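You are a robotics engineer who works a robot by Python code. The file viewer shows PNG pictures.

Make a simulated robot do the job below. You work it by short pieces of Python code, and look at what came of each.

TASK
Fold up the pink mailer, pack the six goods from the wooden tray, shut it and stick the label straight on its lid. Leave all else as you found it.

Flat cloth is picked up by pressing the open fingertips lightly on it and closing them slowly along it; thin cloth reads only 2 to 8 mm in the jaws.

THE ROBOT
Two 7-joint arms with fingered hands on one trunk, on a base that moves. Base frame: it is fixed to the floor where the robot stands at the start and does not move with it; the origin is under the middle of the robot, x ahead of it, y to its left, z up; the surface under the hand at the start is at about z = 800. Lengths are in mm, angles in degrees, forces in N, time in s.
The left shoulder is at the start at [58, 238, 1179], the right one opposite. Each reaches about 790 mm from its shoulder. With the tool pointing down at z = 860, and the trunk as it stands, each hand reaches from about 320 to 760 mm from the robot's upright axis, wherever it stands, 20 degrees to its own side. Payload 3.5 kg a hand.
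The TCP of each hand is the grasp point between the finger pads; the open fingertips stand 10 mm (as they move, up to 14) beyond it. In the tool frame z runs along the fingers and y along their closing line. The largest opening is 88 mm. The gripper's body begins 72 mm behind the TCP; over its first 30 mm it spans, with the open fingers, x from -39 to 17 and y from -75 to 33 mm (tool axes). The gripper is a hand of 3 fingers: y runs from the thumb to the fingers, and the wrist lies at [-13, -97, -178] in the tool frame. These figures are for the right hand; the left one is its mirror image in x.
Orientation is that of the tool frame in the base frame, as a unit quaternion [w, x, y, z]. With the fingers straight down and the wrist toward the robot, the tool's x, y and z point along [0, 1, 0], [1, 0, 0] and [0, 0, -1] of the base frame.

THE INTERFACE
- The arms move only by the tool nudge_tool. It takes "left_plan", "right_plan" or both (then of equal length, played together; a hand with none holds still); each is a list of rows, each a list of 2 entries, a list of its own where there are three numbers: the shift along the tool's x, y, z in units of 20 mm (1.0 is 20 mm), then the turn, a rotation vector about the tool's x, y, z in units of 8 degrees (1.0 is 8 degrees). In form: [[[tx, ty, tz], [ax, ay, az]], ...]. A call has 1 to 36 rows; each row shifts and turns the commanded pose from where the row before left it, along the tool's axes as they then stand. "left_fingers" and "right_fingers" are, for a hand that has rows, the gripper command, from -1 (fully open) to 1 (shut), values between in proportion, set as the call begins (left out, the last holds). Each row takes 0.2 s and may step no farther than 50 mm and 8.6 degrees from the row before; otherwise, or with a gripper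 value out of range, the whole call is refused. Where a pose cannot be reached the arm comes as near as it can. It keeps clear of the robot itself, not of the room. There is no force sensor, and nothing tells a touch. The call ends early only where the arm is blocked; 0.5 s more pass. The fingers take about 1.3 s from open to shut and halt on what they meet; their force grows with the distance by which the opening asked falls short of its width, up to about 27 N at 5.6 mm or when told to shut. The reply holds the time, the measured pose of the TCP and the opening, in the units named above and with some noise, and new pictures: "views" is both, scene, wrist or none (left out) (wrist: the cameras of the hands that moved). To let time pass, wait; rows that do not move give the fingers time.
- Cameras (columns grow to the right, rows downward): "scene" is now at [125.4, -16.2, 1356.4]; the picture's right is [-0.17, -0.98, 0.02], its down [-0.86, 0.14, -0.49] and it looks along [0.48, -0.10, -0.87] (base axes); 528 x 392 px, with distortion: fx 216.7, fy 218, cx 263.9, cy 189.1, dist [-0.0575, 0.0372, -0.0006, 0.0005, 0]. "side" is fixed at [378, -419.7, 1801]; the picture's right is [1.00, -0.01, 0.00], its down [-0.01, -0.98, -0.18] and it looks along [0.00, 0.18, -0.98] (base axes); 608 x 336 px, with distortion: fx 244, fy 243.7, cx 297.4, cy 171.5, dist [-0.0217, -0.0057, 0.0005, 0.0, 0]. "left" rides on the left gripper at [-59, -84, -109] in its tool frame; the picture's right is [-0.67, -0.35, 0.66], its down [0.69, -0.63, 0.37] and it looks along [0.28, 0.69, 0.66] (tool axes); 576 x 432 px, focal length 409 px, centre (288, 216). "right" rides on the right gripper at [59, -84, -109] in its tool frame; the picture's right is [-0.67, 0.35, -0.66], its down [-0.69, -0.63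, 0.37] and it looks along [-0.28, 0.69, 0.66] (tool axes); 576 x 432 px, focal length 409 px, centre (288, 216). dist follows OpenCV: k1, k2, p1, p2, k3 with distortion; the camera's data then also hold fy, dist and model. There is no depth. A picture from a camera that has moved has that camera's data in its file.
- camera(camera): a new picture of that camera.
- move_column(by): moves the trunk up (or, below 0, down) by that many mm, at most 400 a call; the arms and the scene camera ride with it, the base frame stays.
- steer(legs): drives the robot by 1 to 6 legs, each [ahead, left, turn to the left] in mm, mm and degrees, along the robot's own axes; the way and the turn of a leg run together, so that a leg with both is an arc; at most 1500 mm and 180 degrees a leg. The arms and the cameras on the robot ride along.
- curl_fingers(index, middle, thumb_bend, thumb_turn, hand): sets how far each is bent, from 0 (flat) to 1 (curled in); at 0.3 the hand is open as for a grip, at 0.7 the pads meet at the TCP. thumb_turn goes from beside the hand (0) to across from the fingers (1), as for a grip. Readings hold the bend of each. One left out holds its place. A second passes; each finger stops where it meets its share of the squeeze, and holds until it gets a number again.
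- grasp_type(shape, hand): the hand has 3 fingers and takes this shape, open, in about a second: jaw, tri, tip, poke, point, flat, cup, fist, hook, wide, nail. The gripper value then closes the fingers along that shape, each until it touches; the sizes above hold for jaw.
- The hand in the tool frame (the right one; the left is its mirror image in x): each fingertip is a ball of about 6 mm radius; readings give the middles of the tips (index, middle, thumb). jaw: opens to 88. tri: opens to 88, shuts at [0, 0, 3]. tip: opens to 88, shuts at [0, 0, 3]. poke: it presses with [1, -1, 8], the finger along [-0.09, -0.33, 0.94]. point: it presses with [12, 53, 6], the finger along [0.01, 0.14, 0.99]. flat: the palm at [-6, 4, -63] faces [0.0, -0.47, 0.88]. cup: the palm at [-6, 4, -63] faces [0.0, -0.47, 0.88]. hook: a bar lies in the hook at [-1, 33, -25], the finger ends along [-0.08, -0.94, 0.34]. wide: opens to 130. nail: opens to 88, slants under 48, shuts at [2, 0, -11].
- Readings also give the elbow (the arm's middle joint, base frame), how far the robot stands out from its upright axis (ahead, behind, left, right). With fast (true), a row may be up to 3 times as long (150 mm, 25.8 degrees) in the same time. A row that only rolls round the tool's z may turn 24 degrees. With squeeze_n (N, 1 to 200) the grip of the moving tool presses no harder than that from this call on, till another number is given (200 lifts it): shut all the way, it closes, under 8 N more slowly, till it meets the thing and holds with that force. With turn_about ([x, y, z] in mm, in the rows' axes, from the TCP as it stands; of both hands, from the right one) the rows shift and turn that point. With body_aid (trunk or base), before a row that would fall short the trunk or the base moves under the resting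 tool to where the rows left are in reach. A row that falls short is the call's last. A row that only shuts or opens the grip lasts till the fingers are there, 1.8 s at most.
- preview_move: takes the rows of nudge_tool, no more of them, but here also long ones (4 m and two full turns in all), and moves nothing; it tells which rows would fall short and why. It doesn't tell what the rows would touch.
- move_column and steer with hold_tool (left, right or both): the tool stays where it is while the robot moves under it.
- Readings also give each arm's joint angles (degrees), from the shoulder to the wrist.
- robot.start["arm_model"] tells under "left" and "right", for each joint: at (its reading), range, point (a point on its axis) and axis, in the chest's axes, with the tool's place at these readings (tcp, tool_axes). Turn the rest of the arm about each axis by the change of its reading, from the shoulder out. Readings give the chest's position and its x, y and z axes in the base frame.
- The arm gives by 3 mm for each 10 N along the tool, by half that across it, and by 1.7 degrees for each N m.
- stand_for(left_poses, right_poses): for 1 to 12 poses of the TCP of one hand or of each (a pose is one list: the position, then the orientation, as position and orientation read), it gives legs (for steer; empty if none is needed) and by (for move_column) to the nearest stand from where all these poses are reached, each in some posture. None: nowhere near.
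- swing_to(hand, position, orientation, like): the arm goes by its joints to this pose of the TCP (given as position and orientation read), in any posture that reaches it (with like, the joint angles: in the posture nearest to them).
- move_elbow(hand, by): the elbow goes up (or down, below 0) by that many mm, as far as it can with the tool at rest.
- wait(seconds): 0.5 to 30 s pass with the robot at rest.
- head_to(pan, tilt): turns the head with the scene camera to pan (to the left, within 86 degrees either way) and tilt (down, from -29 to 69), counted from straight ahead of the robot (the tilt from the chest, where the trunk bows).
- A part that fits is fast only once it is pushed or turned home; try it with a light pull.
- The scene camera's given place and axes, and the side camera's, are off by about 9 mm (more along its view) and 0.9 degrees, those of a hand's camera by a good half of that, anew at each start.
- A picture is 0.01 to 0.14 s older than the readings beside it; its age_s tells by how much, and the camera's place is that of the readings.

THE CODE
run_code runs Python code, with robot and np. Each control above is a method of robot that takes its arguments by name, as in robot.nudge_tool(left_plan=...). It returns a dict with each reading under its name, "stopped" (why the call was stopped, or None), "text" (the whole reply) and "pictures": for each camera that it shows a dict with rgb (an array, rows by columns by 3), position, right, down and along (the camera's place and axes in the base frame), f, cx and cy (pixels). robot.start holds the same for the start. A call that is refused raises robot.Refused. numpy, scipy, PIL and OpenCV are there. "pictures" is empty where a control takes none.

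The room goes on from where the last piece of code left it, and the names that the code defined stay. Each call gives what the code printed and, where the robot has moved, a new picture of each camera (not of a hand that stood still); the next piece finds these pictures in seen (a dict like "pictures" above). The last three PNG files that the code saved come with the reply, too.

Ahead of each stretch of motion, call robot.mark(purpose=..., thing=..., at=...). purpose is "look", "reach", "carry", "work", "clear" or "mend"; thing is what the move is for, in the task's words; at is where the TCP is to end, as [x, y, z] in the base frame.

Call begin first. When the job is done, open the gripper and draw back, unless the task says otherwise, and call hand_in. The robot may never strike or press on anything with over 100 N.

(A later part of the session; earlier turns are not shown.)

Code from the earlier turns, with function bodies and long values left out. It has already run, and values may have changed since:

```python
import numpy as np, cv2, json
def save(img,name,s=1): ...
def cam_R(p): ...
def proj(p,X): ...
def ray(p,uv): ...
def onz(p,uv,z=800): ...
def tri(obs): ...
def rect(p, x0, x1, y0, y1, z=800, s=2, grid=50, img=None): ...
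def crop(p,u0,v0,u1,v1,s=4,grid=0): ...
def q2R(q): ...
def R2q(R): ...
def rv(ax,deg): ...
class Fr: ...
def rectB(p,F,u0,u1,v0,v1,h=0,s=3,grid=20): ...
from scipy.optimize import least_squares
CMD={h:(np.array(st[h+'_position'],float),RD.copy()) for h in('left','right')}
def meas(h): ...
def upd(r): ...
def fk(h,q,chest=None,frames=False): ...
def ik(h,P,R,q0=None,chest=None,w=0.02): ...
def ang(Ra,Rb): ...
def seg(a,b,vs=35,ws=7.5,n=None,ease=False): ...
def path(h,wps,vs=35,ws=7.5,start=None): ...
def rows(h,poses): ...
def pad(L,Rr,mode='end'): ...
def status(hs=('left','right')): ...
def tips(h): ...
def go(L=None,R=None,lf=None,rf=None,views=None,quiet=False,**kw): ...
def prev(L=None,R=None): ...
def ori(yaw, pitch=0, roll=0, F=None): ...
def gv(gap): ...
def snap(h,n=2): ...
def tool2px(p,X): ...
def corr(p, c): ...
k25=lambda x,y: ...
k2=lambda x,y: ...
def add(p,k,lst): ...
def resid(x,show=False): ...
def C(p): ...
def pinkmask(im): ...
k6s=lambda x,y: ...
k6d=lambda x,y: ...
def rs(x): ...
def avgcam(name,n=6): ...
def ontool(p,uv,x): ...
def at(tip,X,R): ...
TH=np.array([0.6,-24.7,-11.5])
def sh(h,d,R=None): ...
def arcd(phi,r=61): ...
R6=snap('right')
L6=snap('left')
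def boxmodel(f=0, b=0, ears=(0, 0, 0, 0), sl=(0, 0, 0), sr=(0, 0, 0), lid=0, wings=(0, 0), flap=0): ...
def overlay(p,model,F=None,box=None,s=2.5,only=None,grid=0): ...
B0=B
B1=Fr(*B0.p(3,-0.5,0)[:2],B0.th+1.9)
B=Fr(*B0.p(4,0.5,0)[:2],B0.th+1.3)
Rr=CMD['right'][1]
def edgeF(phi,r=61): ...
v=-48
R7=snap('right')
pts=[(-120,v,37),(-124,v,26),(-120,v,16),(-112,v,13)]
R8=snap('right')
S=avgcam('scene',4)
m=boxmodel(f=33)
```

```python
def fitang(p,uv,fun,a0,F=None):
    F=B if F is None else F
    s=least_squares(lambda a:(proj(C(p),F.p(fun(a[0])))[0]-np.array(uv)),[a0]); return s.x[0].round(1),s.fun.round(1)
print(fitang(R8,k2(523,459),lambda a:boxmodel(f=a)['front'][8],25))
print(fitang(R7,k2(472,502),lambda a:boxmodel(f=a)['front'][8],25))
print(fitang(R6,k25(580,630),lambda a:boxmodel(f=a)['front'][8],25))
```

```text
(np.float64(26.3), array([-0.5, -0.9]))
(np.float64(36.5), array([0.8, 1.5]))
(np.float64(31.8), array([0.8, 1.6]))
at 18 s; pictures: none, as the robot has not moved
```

```python
def rot_about(pose,pt,ax,deg):
    Rm=rv(B.R@np.array(ax,float),deg); c=B.p(pt); return (c+Rm@(pose[0]-c),Rm@pose[1])
def ballF(phi,r=52): a=np.radians(phi-9); return np.array([-56.5-r*np.cos(a),0,r*np.sin(a)-1])
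robot.mark(purpose='work',thing='pink mailer: fold the front wall up and past upright',at=list(at(TH,ballF(128)+[0,-66,0],Rr)[0]))
tl=tips('left'); print(tl)
LH0=CMD['left']; axl=tl[2]-tl[1]; axl[2]=0; piv=tl[1].copy()
phis=[26,36,48,60,72,84,96,106,115,122,127,129]
Rp=[at(TH,ballF(a)+[0,np.interp(a,[26,84],[-50,-66]),0],Rr) for a in phis]
Lp=[rot_about(LH0,piv,axl,a) for a in np.interp(range(len(phis)),[0,7],[2,16])]
print(B.inv(Lp[-1][0]),B.R.T@Lp[-1][1])
prev(Lp,Rp)
r=go(Lp,Rp)
R9=snap('right'); S=avgcam('scene',4); Dd=avgcam('side',4)
m=boxmodel(f=128)
save(overlay(R9,m,s=2,only=['front','slot','floor']),'b.png');save(overlay(S,m,None,(170,110,360,240),6),'c.png')
```

```text
[[ 1.57806889 18.24719377  9.45909022]
 [15.92516511 21.48013834 10.3858585 ]
 [-3.30410352 78.29364516 11.34537442]]
[ 0.62629152 50.94219832  5.18953383] [[ 0.94627629  0.19077277 -0.26108799]
 [ 0.17336805 -0.98088455 -0.08836862]
 [-0.2729555   0.03835681 -0.9612617 ]]
every row is in reach
left fingertips at the last pose, as now bent (base frame): [[441.0, -73.0, 806.0], [454.0, -70.0, 802.0], [440.0, -12.0, 803.0]]
right fingertips at the last pose, as now bent (base frame): [[446.0, -132.0, 849.0], [422.0, -153.0, 875.0], [401.0, -152.0, 844.0]]
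t 20.4
left B [ 2.6 52.  15.1] err [2.  1.1 9.9] aerr [ 0.2 -0.6  0.2] gap 48.9 bend [0.45, 0.47, 0.5, 1.0] q [47.4, 12.6, -36.0, 73.2, 97.0, -90.9, -10.7] elb [272.5, 254.3, 965.7]
   tips(B) [[3.1, 18.5, 14.3], [17.1, 21.7, 11.3], [-2.4, 78.8, 11.8]] tool [[-5.3, 32.9, 3.6], [9.4, 32.4, 2.7], [0.9, -27.3, 2.1]]
right B [ -9.5 -52.9  35.8] err [-2.   1.1  0.2] aerr [-0.1 -0.1  0.1] gap 35.9 bend [0.62, 0.93, 0.43, 1.0] q [21.7, 44.2, -37.7, 124.8, 42.0, -77.4, 58.0] elb [151.2, -428.6, 959.4]
   tips(B) [[9.5, -41.1, 49.9], [-12.7, -63.5, 74.7], [-31.2, -65.8, 44.4]] tool [[1.2, 23.9, -11.3], [-7.7, -3.1, -39.6], [-0.8, -24.0, -11.6]]
at 20 s; pictures: scene, right, left, side, b.png, c.png
```

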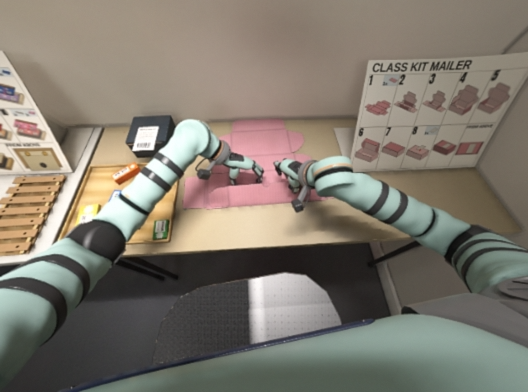

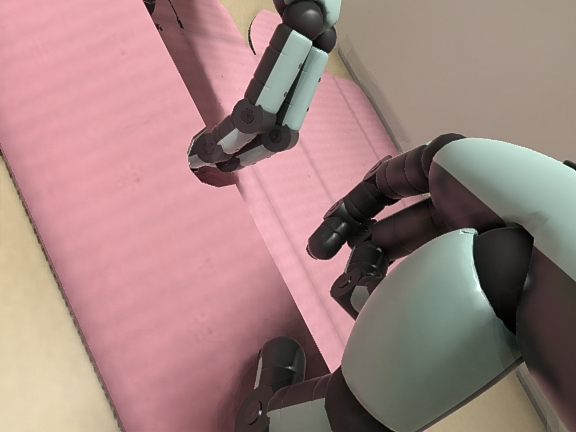

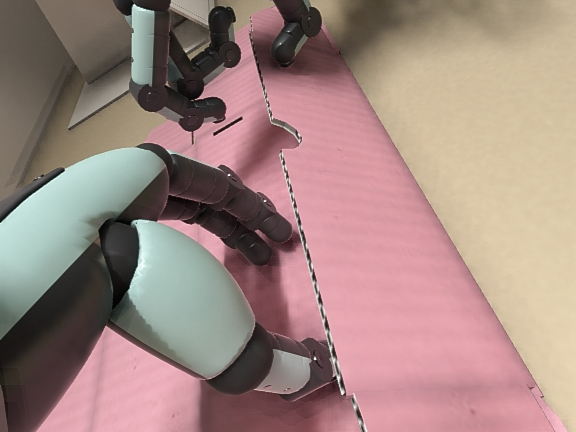

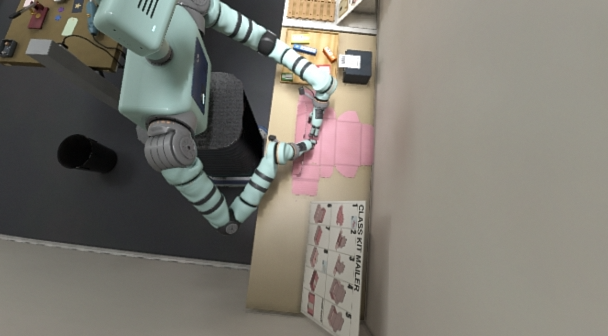

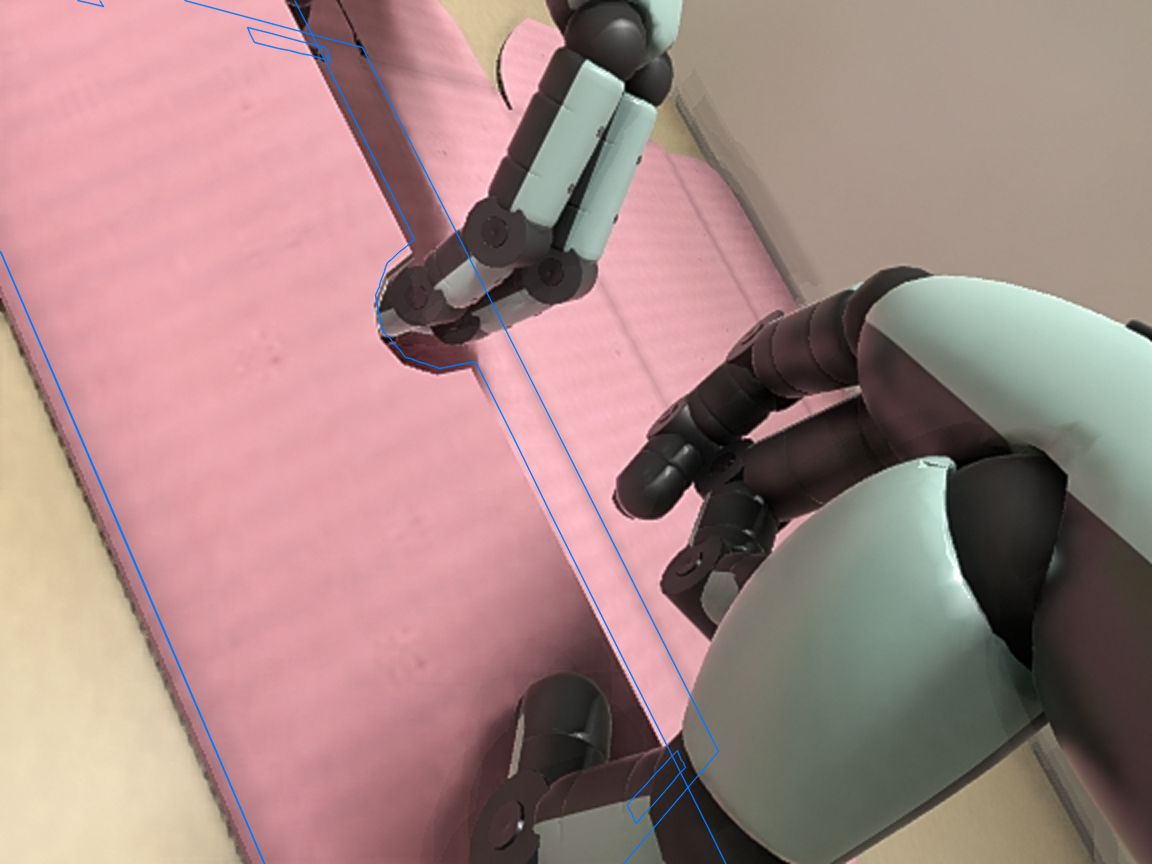

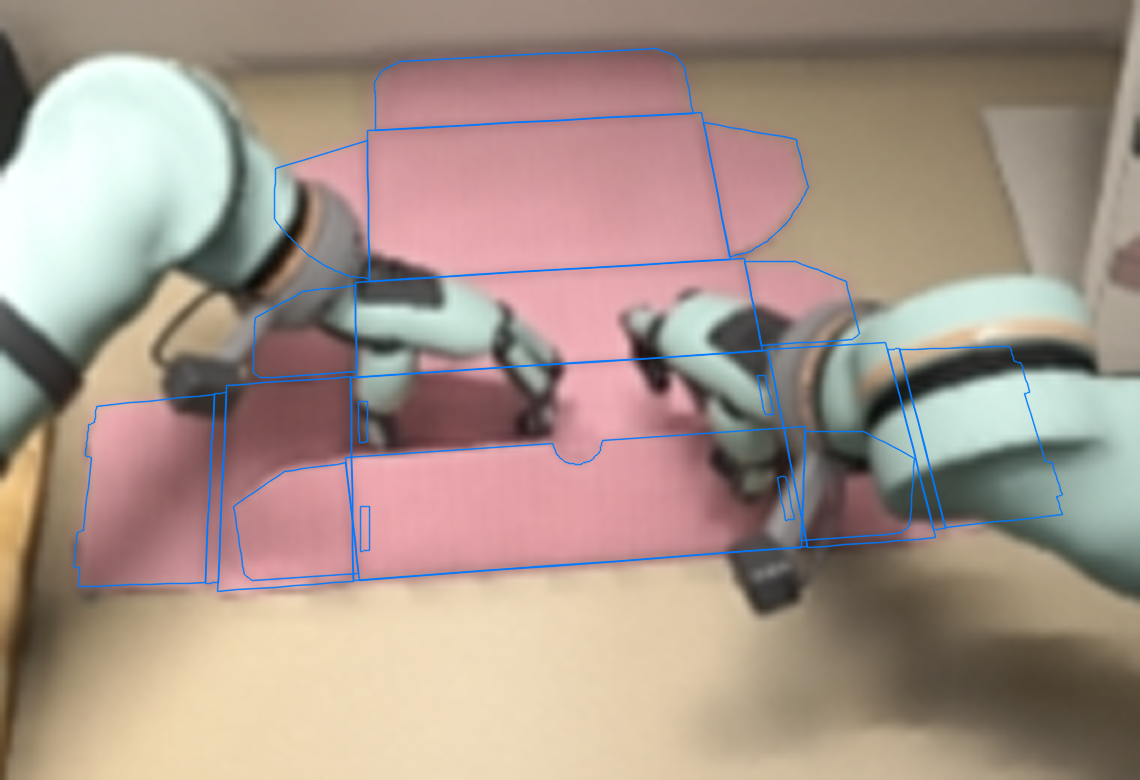

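```python
robot.mark(purpose='clear',thing='pink mailer: let the front wall spring back',at=list(at(TH,ballF(78,58)+[0,-66,0],Rr)[0]))
Rp=[at(TH,ballF(a,rr)+[0,-66,0],Rr) for a,rr in((122,52),(110,53),(96,55),(84,57),(77,58))]
r=go(None,Rp)
R10=snap('right'); L10=snap('left'); S=avgcam('scene',4)
m=boxmodel(f=90)
save(overlay(L10,m,s=2,only=['front','slot','floor']),'b.png');save(overlay(S,m,None,(170,110,360,240),6),'c.png')
```

```text
t 21.8
right B [-56.1 -53.9  46.6] err [-0.8  0.1  2.2] aerr [ 0.  -0.1  0.1] gap 35.7 bend [0.62, 0.93, 0.42, 1.0] q [16.0, 45.0, -37.9, 134.4, 39.4, -83.2, 62.4] elb [120.4, -435.4, 955.0]
   tips(B) [[-37.1, -42.1, 60.8], [-59.3, -64.5, 85.5], [-80.7, -65.8, 54.0]] tool [[1.2, 23.9, -11.3], [-7.7, -3.1, -39.6], [1.5, -26.2, -10.7]]
at 22 s; pictures: scene, right, side, b.png, c.png
```

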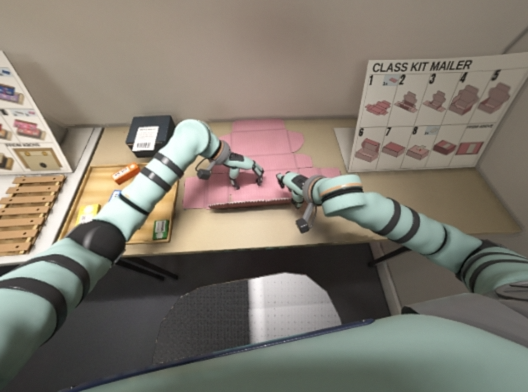

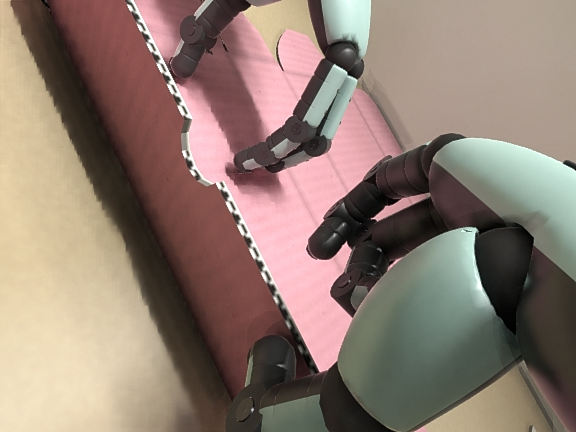

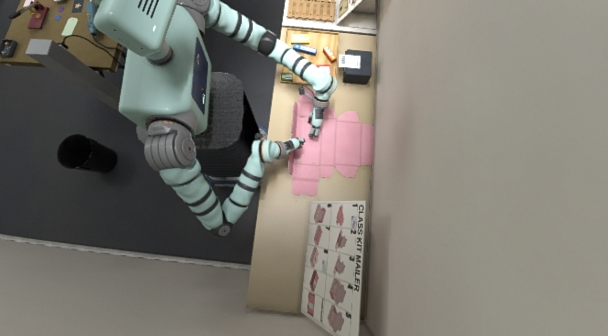

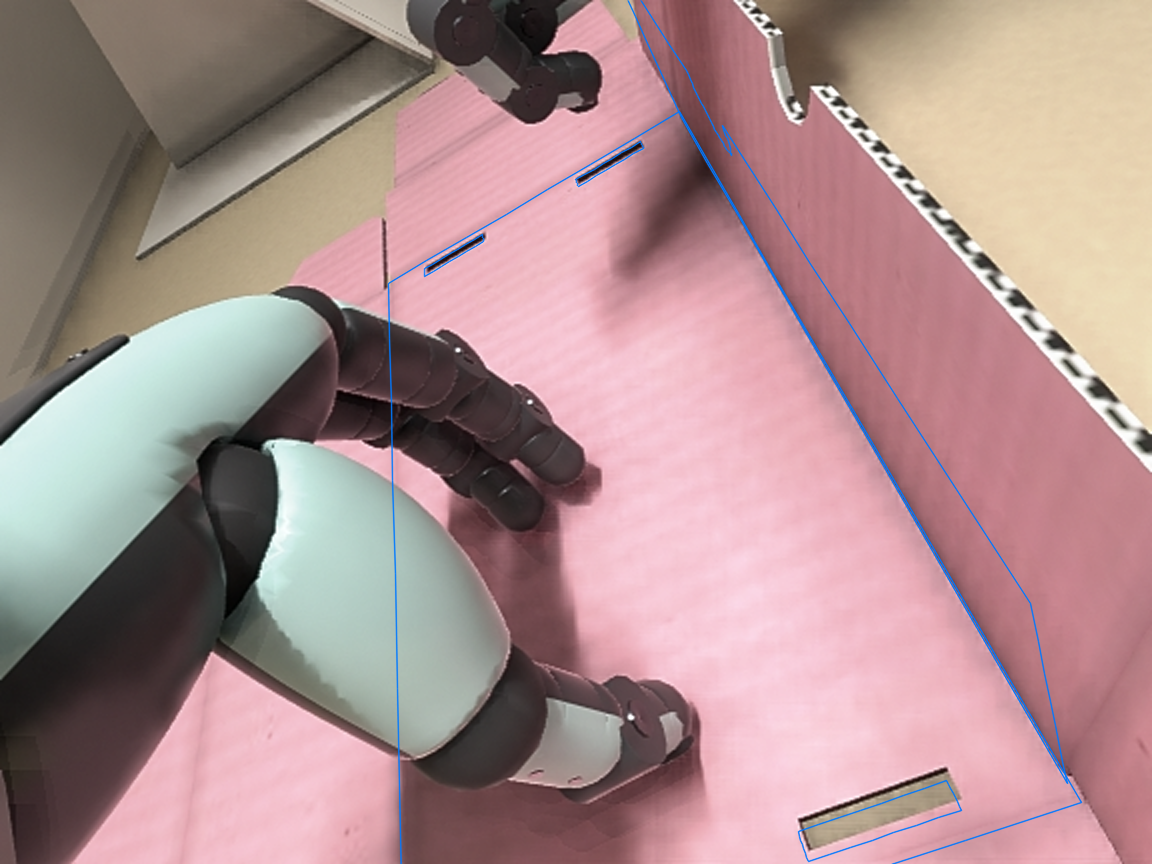

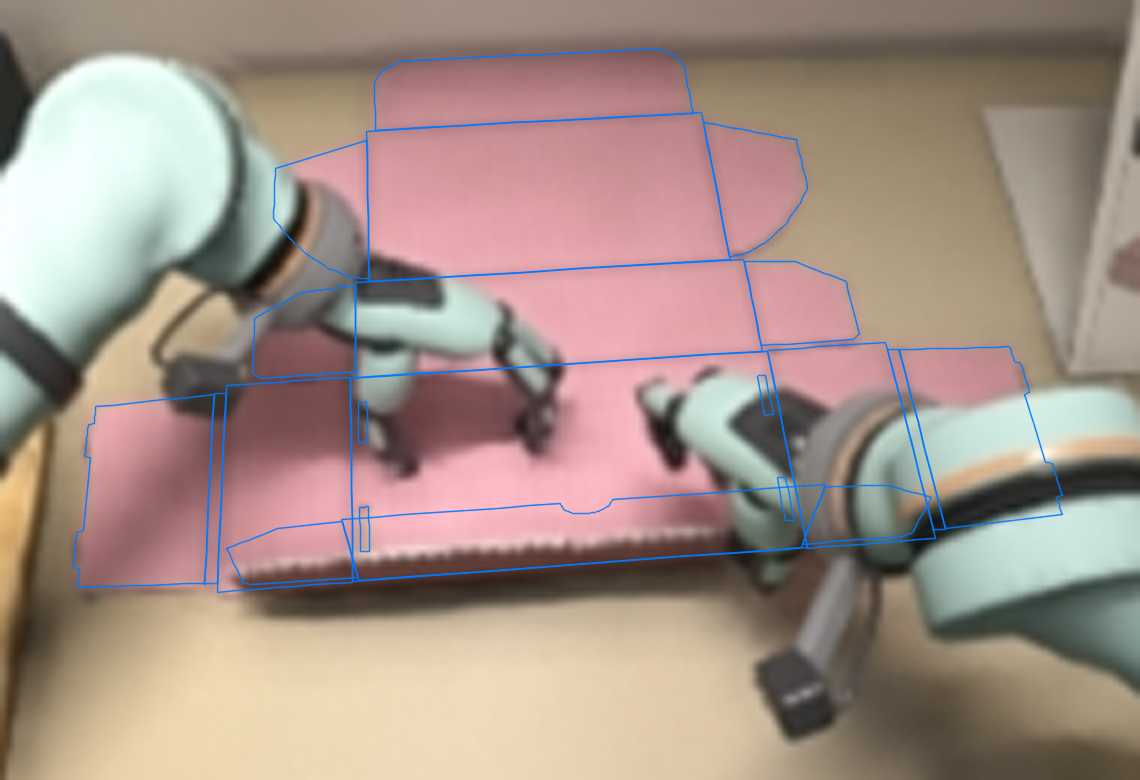

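```python
print(fitang(L10,k2(812,92),lambda a:boxmodel(f=a)['front'][2],75))
Rp=[at(TH,ballF(a,rr)+[0,-66,0],Rr) for a,rr in((68,58),(58,58),(50,58))]
r=go(None,Rp)
R11=snap('right'); L11=snap('left'); S=avgcam('scene',4)
m=boxmodel(f=60)
save(overlay(R11,m,s=2,only=['front','slot','floor']),'b.png');save(overlay(S,m,None,(170,110,360,240),6),'c.png')
```

```text
(np.float64(75.6), array([-1. , -3.1]))
t 23.0
right B [-75.5 -52.8  29.7] err [1.7 1.3 1.1] aerr [ 0.  -0.1  0.1] gap 35.9 bend [0.62, 0.93, 0.42, 1.0] q [12.1, 44.5, -39.8, 135.5, 34.2, -81.5, 62.3] elb [99.7, -437.2, 948.1]
   tips(B) [[-56.6, -40.9, 43.9], [-78.8, -63.3, 68.6], [-100.2, -64.6, 37.1]] tool [[1.2, 23.9, -11.3], [-7.7, -3.1, -39.6], [1.5, -26.2, -10.7]]
at 23 s; pictures: scene, right, side, b.png, c.png
```

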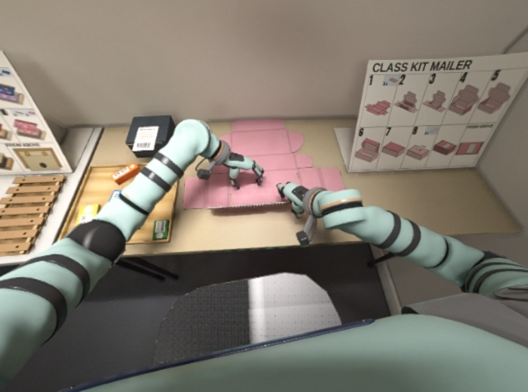

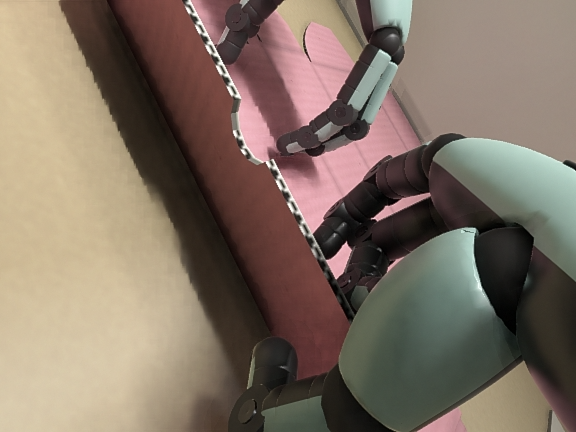

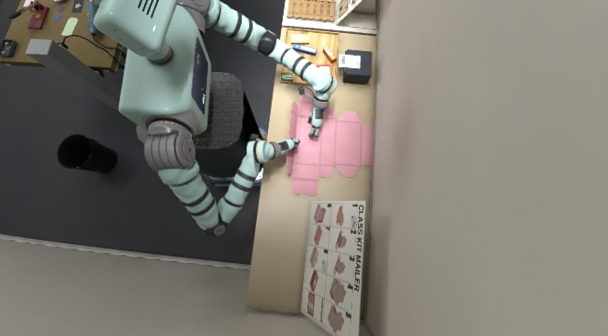

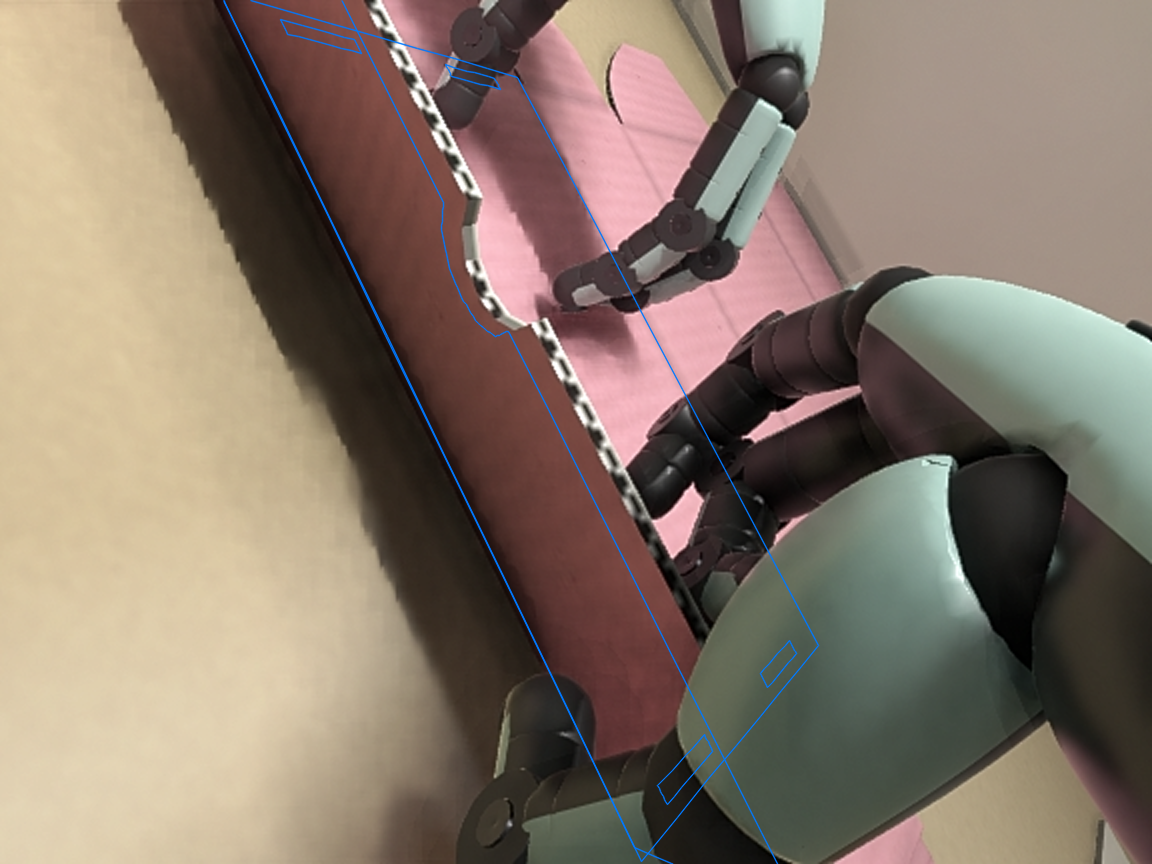

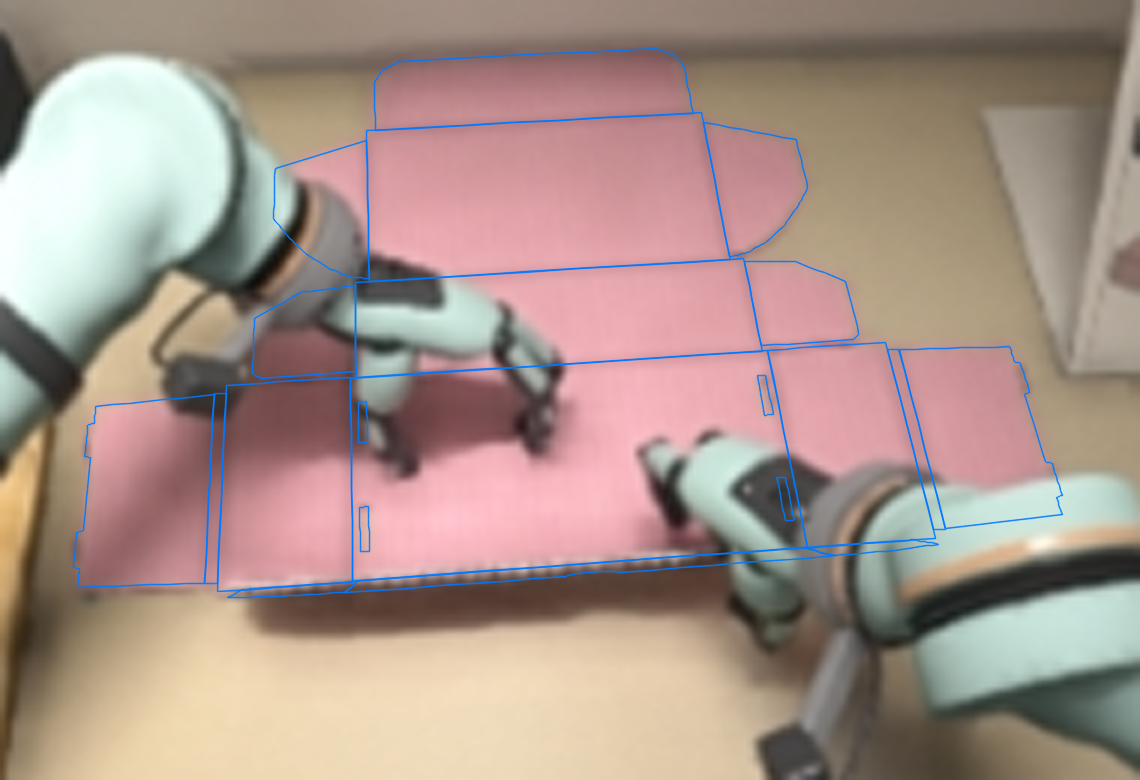

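```python
print(fitang(R11,k2(548,318),lambda a:boxmodel(f=a)['front'][8],65),fitang(R10,(222,181),lambda a:boxmodel(f=a)['front'][8],65))
save(L11['rgb'],'a.png',2); save(crop(R11,280,190,420,340,6,20),'b.png')
Dd=avgcam('side',6); save(overlay(Dd,boxmodel(f=66),None,(260,90,380,210),8,only=['front','floor']),'c.png')
for x in (-2,-1,0): print(ontool(R11,k2(688,566),x))
```

```text
(np.float64(66.8), array([-0.2, -0.5])) (np.float64(74.6), array([0.4, 1.5]))
[ -2.           2.26846173 -26.22893058]
[ -1.           0.97616329 -27.51401677]
[  0.          -0.31613514 -28.79910295]
at 23 s; pictures: a.png, b.png, c.png
```

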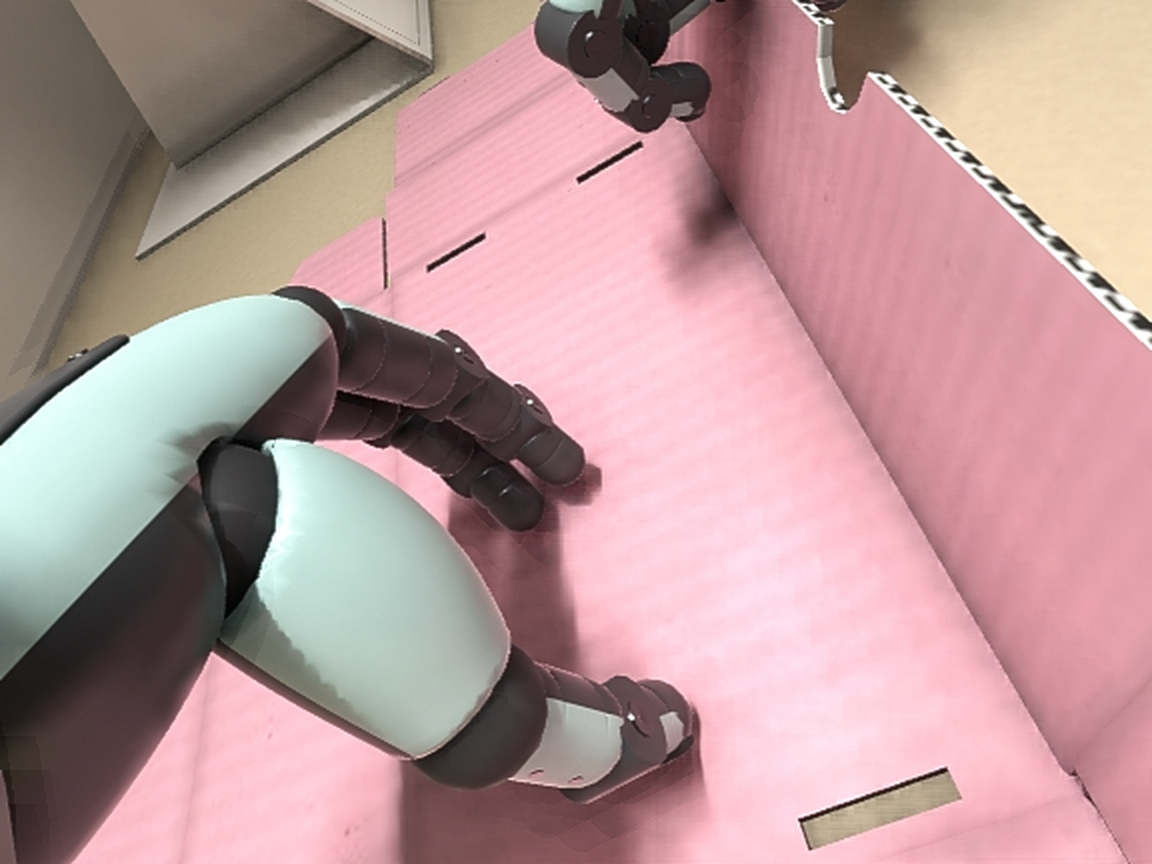

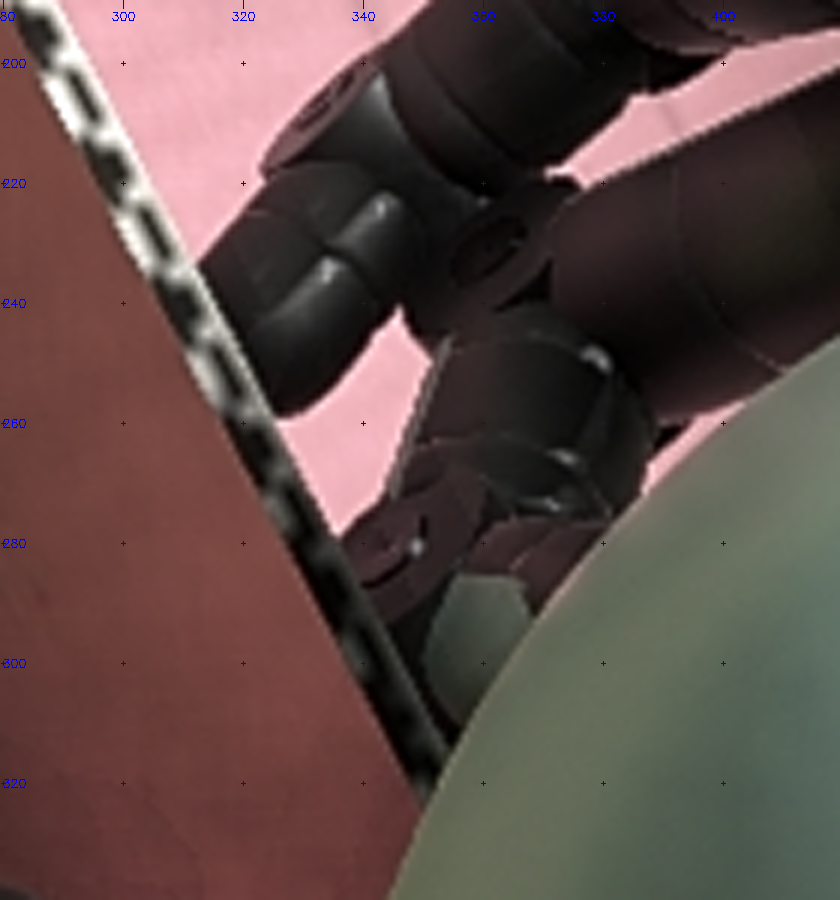

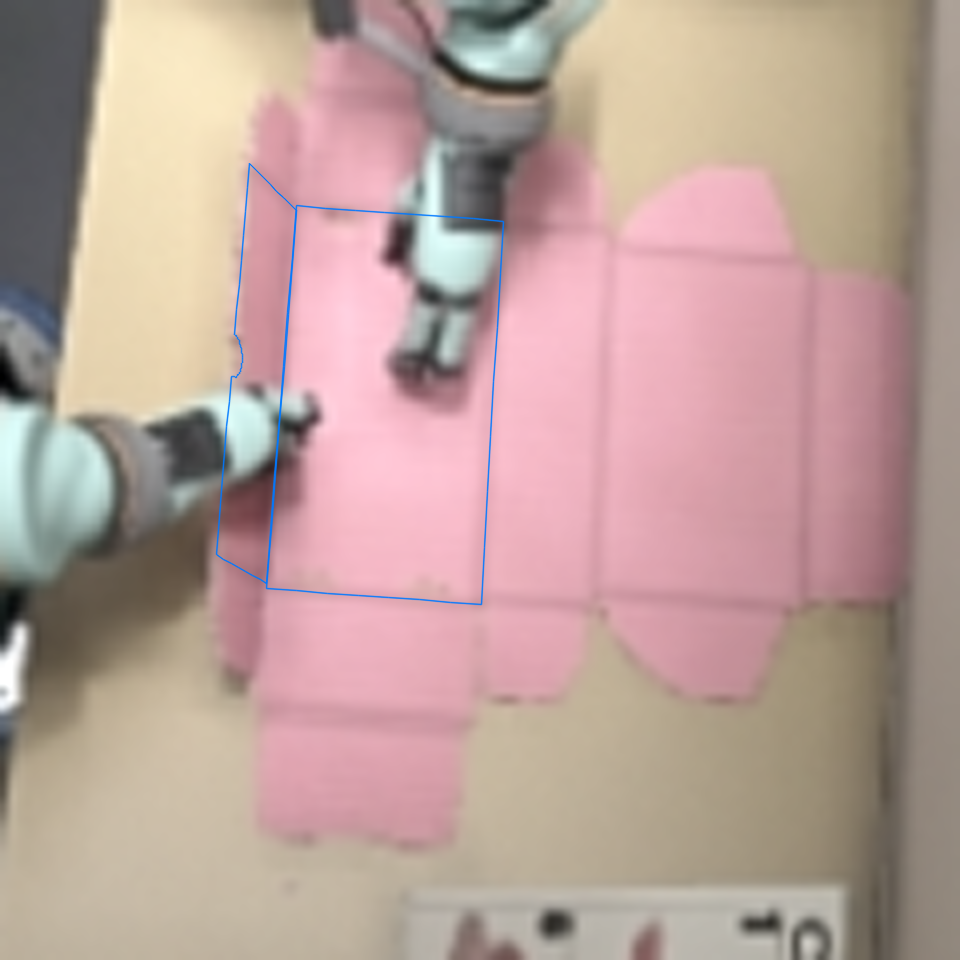

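```python
robot.mark(purpose='work',thing='pink mailer: crease the front wall hard so that it stays upright',at=list(at(TH,ballF(153,50)+[0,-60,0],Rr)[0]))
Rp=[at(TH,ballF(a,rr)+[0,-62,0],Rr) for a,rr in((62,55),(78,52),(96,52),(112,52),(122,52),(128,52),(130,51.5),(135,51),(142,50.5),(149,50),(153,50),(154,50))]
L_=CMD['left']
Lp=[L_]*6+[(L_[0]+B.R@np.array(d,float),L_[1]) for d in((1,0,8),(12,2,16),(28,6,24),(46,14,30),(64,26,34),(80,40,36))]
prev(Lp,Rp)
r=go(Lp,Rp)
R12=snap('right'); L12=snap('left'); S=avgcam('scene',4)
m=boxmodel(f=152)
save(overlay(R12,m,s=2,only=['front','slot','floor']),'b.png');save(overlay(S,m,None,(170,110,360,240),6),'c.png')
```

```text
every row is in reach
left fingertips at the last pose, as now bent (base frame): [[524.0, -39.0, 842.0], [537.0, -37.0, 838.0], [523.0, 22.0, 839.0]]
right fingertips at the last pose, as now bent (base frame): [[461.0, -129.0, 833.0], [437.0, -150.0, 859.0], [417.0, -149.0, 827.0]]
t 26.6
left B [81.9 92.5 43.5] err [1.3 1.5 2.3] aerr [-0.  -0.1  0.2] gap 55.1 bend [0.45, 0.45, 0.44, 1.0] q [62.1, 10.9, -29.6, 45.8, 106.0, -95.7, -24.4] elb [323.7, 227.0, 1026.8]
   tips(B) [[82.4, 59.0, 42.8], [96.1, 60.2, 38.1], [75.1, 125.6, 39.9]] tool [[-5.3, 32.9, 3.6], [9.2, 34.2, 4.4], [0.4, -33.9, 2.3]]
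right B [  0.8 -48.5  25.8] err [-6.7  1.6  6.5] aerr [-0.2  0.3 -0.1] gap 38.5 bend [0.62, 0.93, 0.4, 1.0] q [23.0, 42.2, -38.0, 120.5, 41.9, -75.9, 56.0] elb [159.1, -419.6, 954.4]
   tips(B) [[19.9, -36.6, 39.8], [-2.2, -58.8, 64.8], [-23.9, -60.3, 34.7]] tool [[1.2, 23.9, -11.3], [-7.7, -3.1, -39.6], [1.4, -26.1, -12.0]]
at 27 s; pictures: scene, right, left, side, b.png, c.png
```

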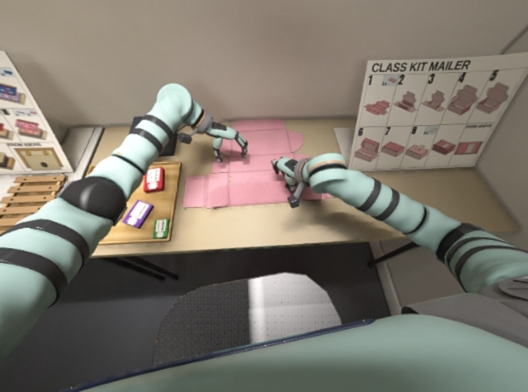

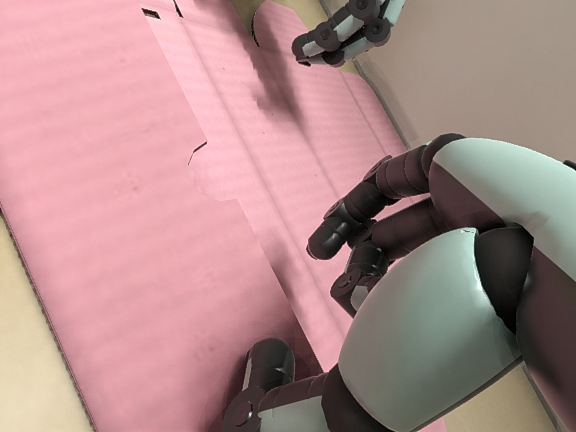

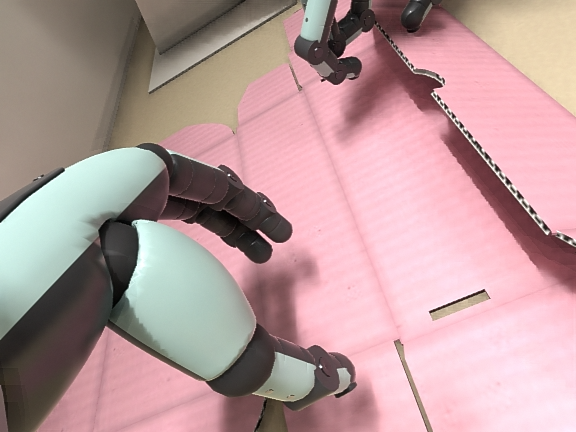

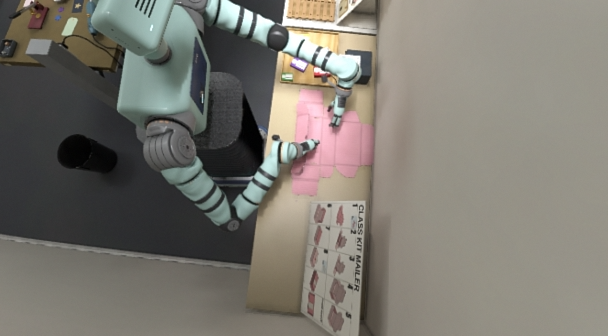

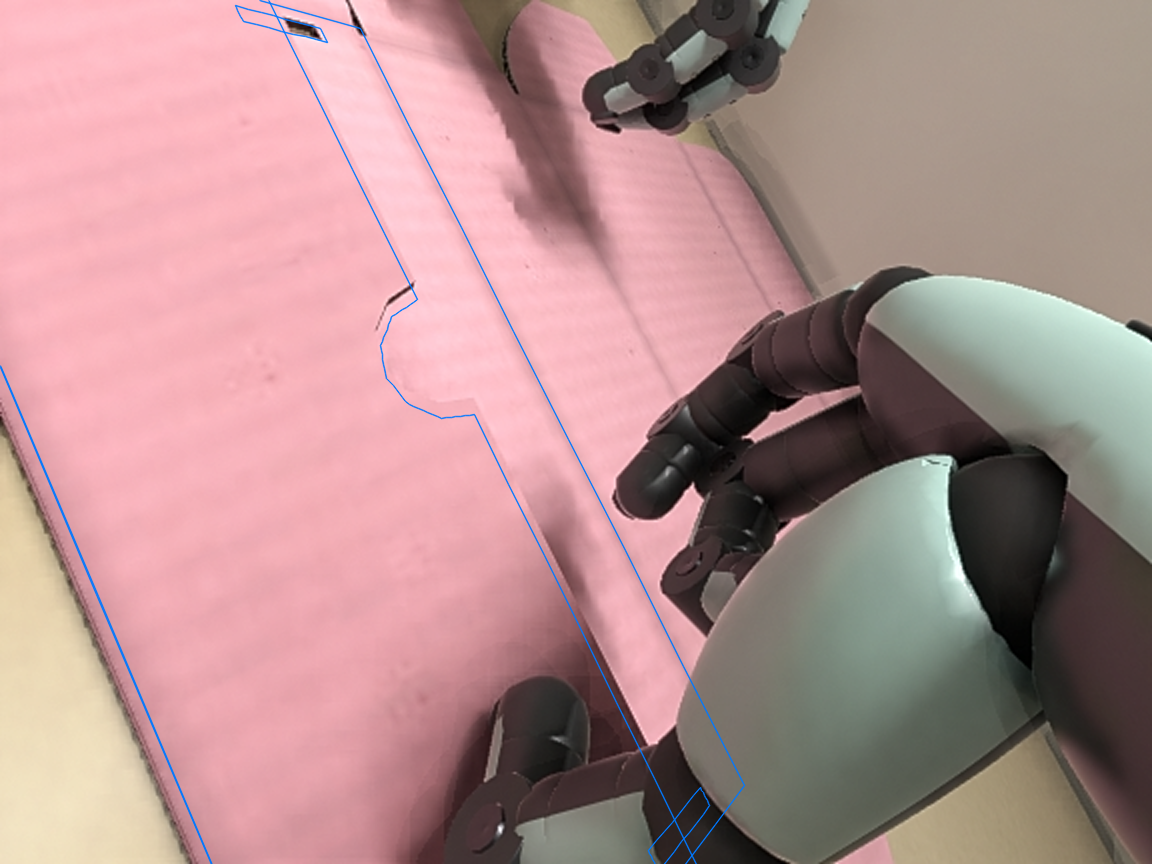

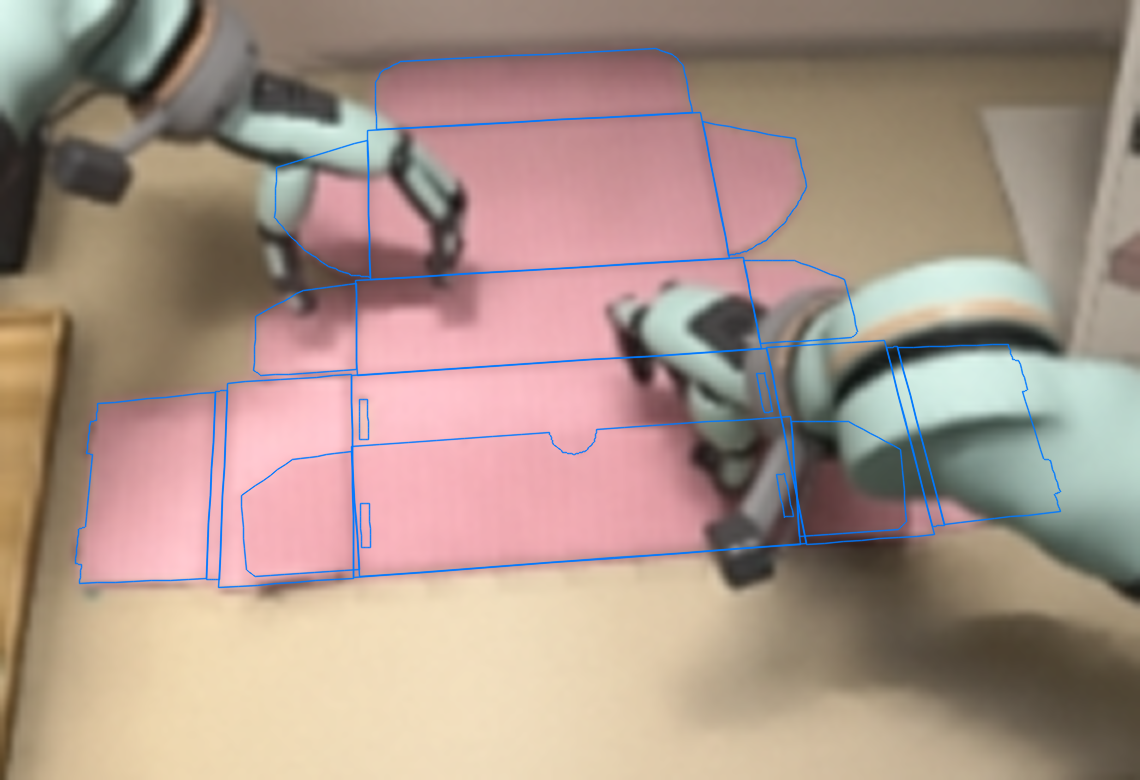

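```python
print(fitang(L12,(432,93),lambda a:boxmodel(f=a)['front'][2],145),fitang(L12,(548,235),lambda a:boxmodel(f=a)['front'][1],145),fitang(R12,k2(474,401),lambda a:boxmodel(f=a)['front'][8],145))
robot.mark(purpose='clear',thing='pink mailer: let the front wall spring back upright',at=list(at(TH,(-68,-62,78),Rr)[0]))
Rp=[at(TH,ballF(a,rr)+[0,-62,0],Rr) for a,rr in((144,50),(132,52),(118,54),(104,56),(92,58),(85,61))]+[at(TH,(-72,-64,72),Rr),at(TH,(-68,-68,82),Rr)]
RL=ori(-58,7); THL=np.array([-0.6,-24.7,-11.5])
Lp=seg(CMD['left'],at(THL,(178,166,40),RL),n=8,ease=True)
for h,T in(('left',Lp[-1]),('left',at(THL,(183,155,9),RL))):
    q,e1,e2=ik(h,*T); print(h,q.round(),e1,e2,B.inv(fk(h,q,frames=True)[2]).round())
prev(Lp,Rp)
r=go(Lp,Rp)
R13=snap('right'); L13=snap('left'); S=avgcam('scene',4)
m=boxmodel(f=90)
save(overlay(R13,m,s=2,only=['front','slot','floor']),'b.png');save(overlay(S,m,None,(170,110,360,240),6),'c.png');save(overlay(L13,m,s=2),'a.png')
```

```text
(np.float64(149.1), array([-1.5, -0.5])) (np.float64(148.9), array([-2. , -1.5])) (np.float64(147.1), array([3.2, 1.9]))
left [ 66.  12. -30.  31.  92. -63. -39.] 0.011867653442973336 0.0009379470741164104 [[-421.  231.  375.]
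 [-407.  297.  384.]
 [-329.  306.  339.]
 [-136.  308.  251.]
 [ -46.  302.  218.]
 [ 141.  251.  196.]
 [ 161.  219.  157.]]
left [ 73.   6. -38.  11. 107. -55. -56.] 4.171086136551159 0.9652594939167106 [[-421.  231.  375.]
 [-406.  296.  386.]
 [-324.  294.  347.]
 [-127.  267.  273.]
 [ -43.  273.  227.]
 [ 138.  240.  166.]
 [ 159.  207.  127.]]
every row is in reach
left fingertips at the last pose, as now bent (base frame): [[652.0, 6.0, 834.0], [665.0, 12.0, 833.0], [626.0, 68.0, 826.0]]
right fingertips at the last pose, as now bent (base frame): [[408.0, -131.0, 887.0], [384.0, -151.0, 913.0], [363.0, -150.0, 882.0]]
t 30.2
left B [195.2 145.5  30.2] err [ 2.9  1.2 -1.4] aerr [0.  0.1 0. ] gap 55.1 bend [0.45, 0.45, 0.44, 1.0] q [64.2, 12.7, -26.2, 36.4, 87.9, -65.4, -36.4] elb [326.1, 234.5, 1038.5]
   tips(B) [[208.2, 114.6, 30.6], [221.3, 121.2, 30.0], [177.8, 174.0, 23.8]] tool [[-5.3, 32.9, 3.6], [9.2, 34.2, 4.4], [0.4, -33.9, 2.3]]
right B [-45.9 -53.3  73.4] err [-0.9  2.8 -0.2] aerr [-0.1 -0.2  0. ] gap 37.2 bend [0.62, 0.93, 0.41, 1.0] q [19.8, 45.7, -35.4, 136.5, 46.5, -89.0, 64.8] elb [142.4, -435.7, 965.4]
   tips(B) [[-26.9, -41.5, 87.6], [-49.2, -63.8, 112.3], [-69.7, -65.7, 81.4]] tool [[1.2, 23.9, -11.3], [-7.7, -3.1, -39.6], [0.5, -25.7, -11.3]]
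at 30 s; pictures: scene, right, left, side, b.png, c.png, a.png
```

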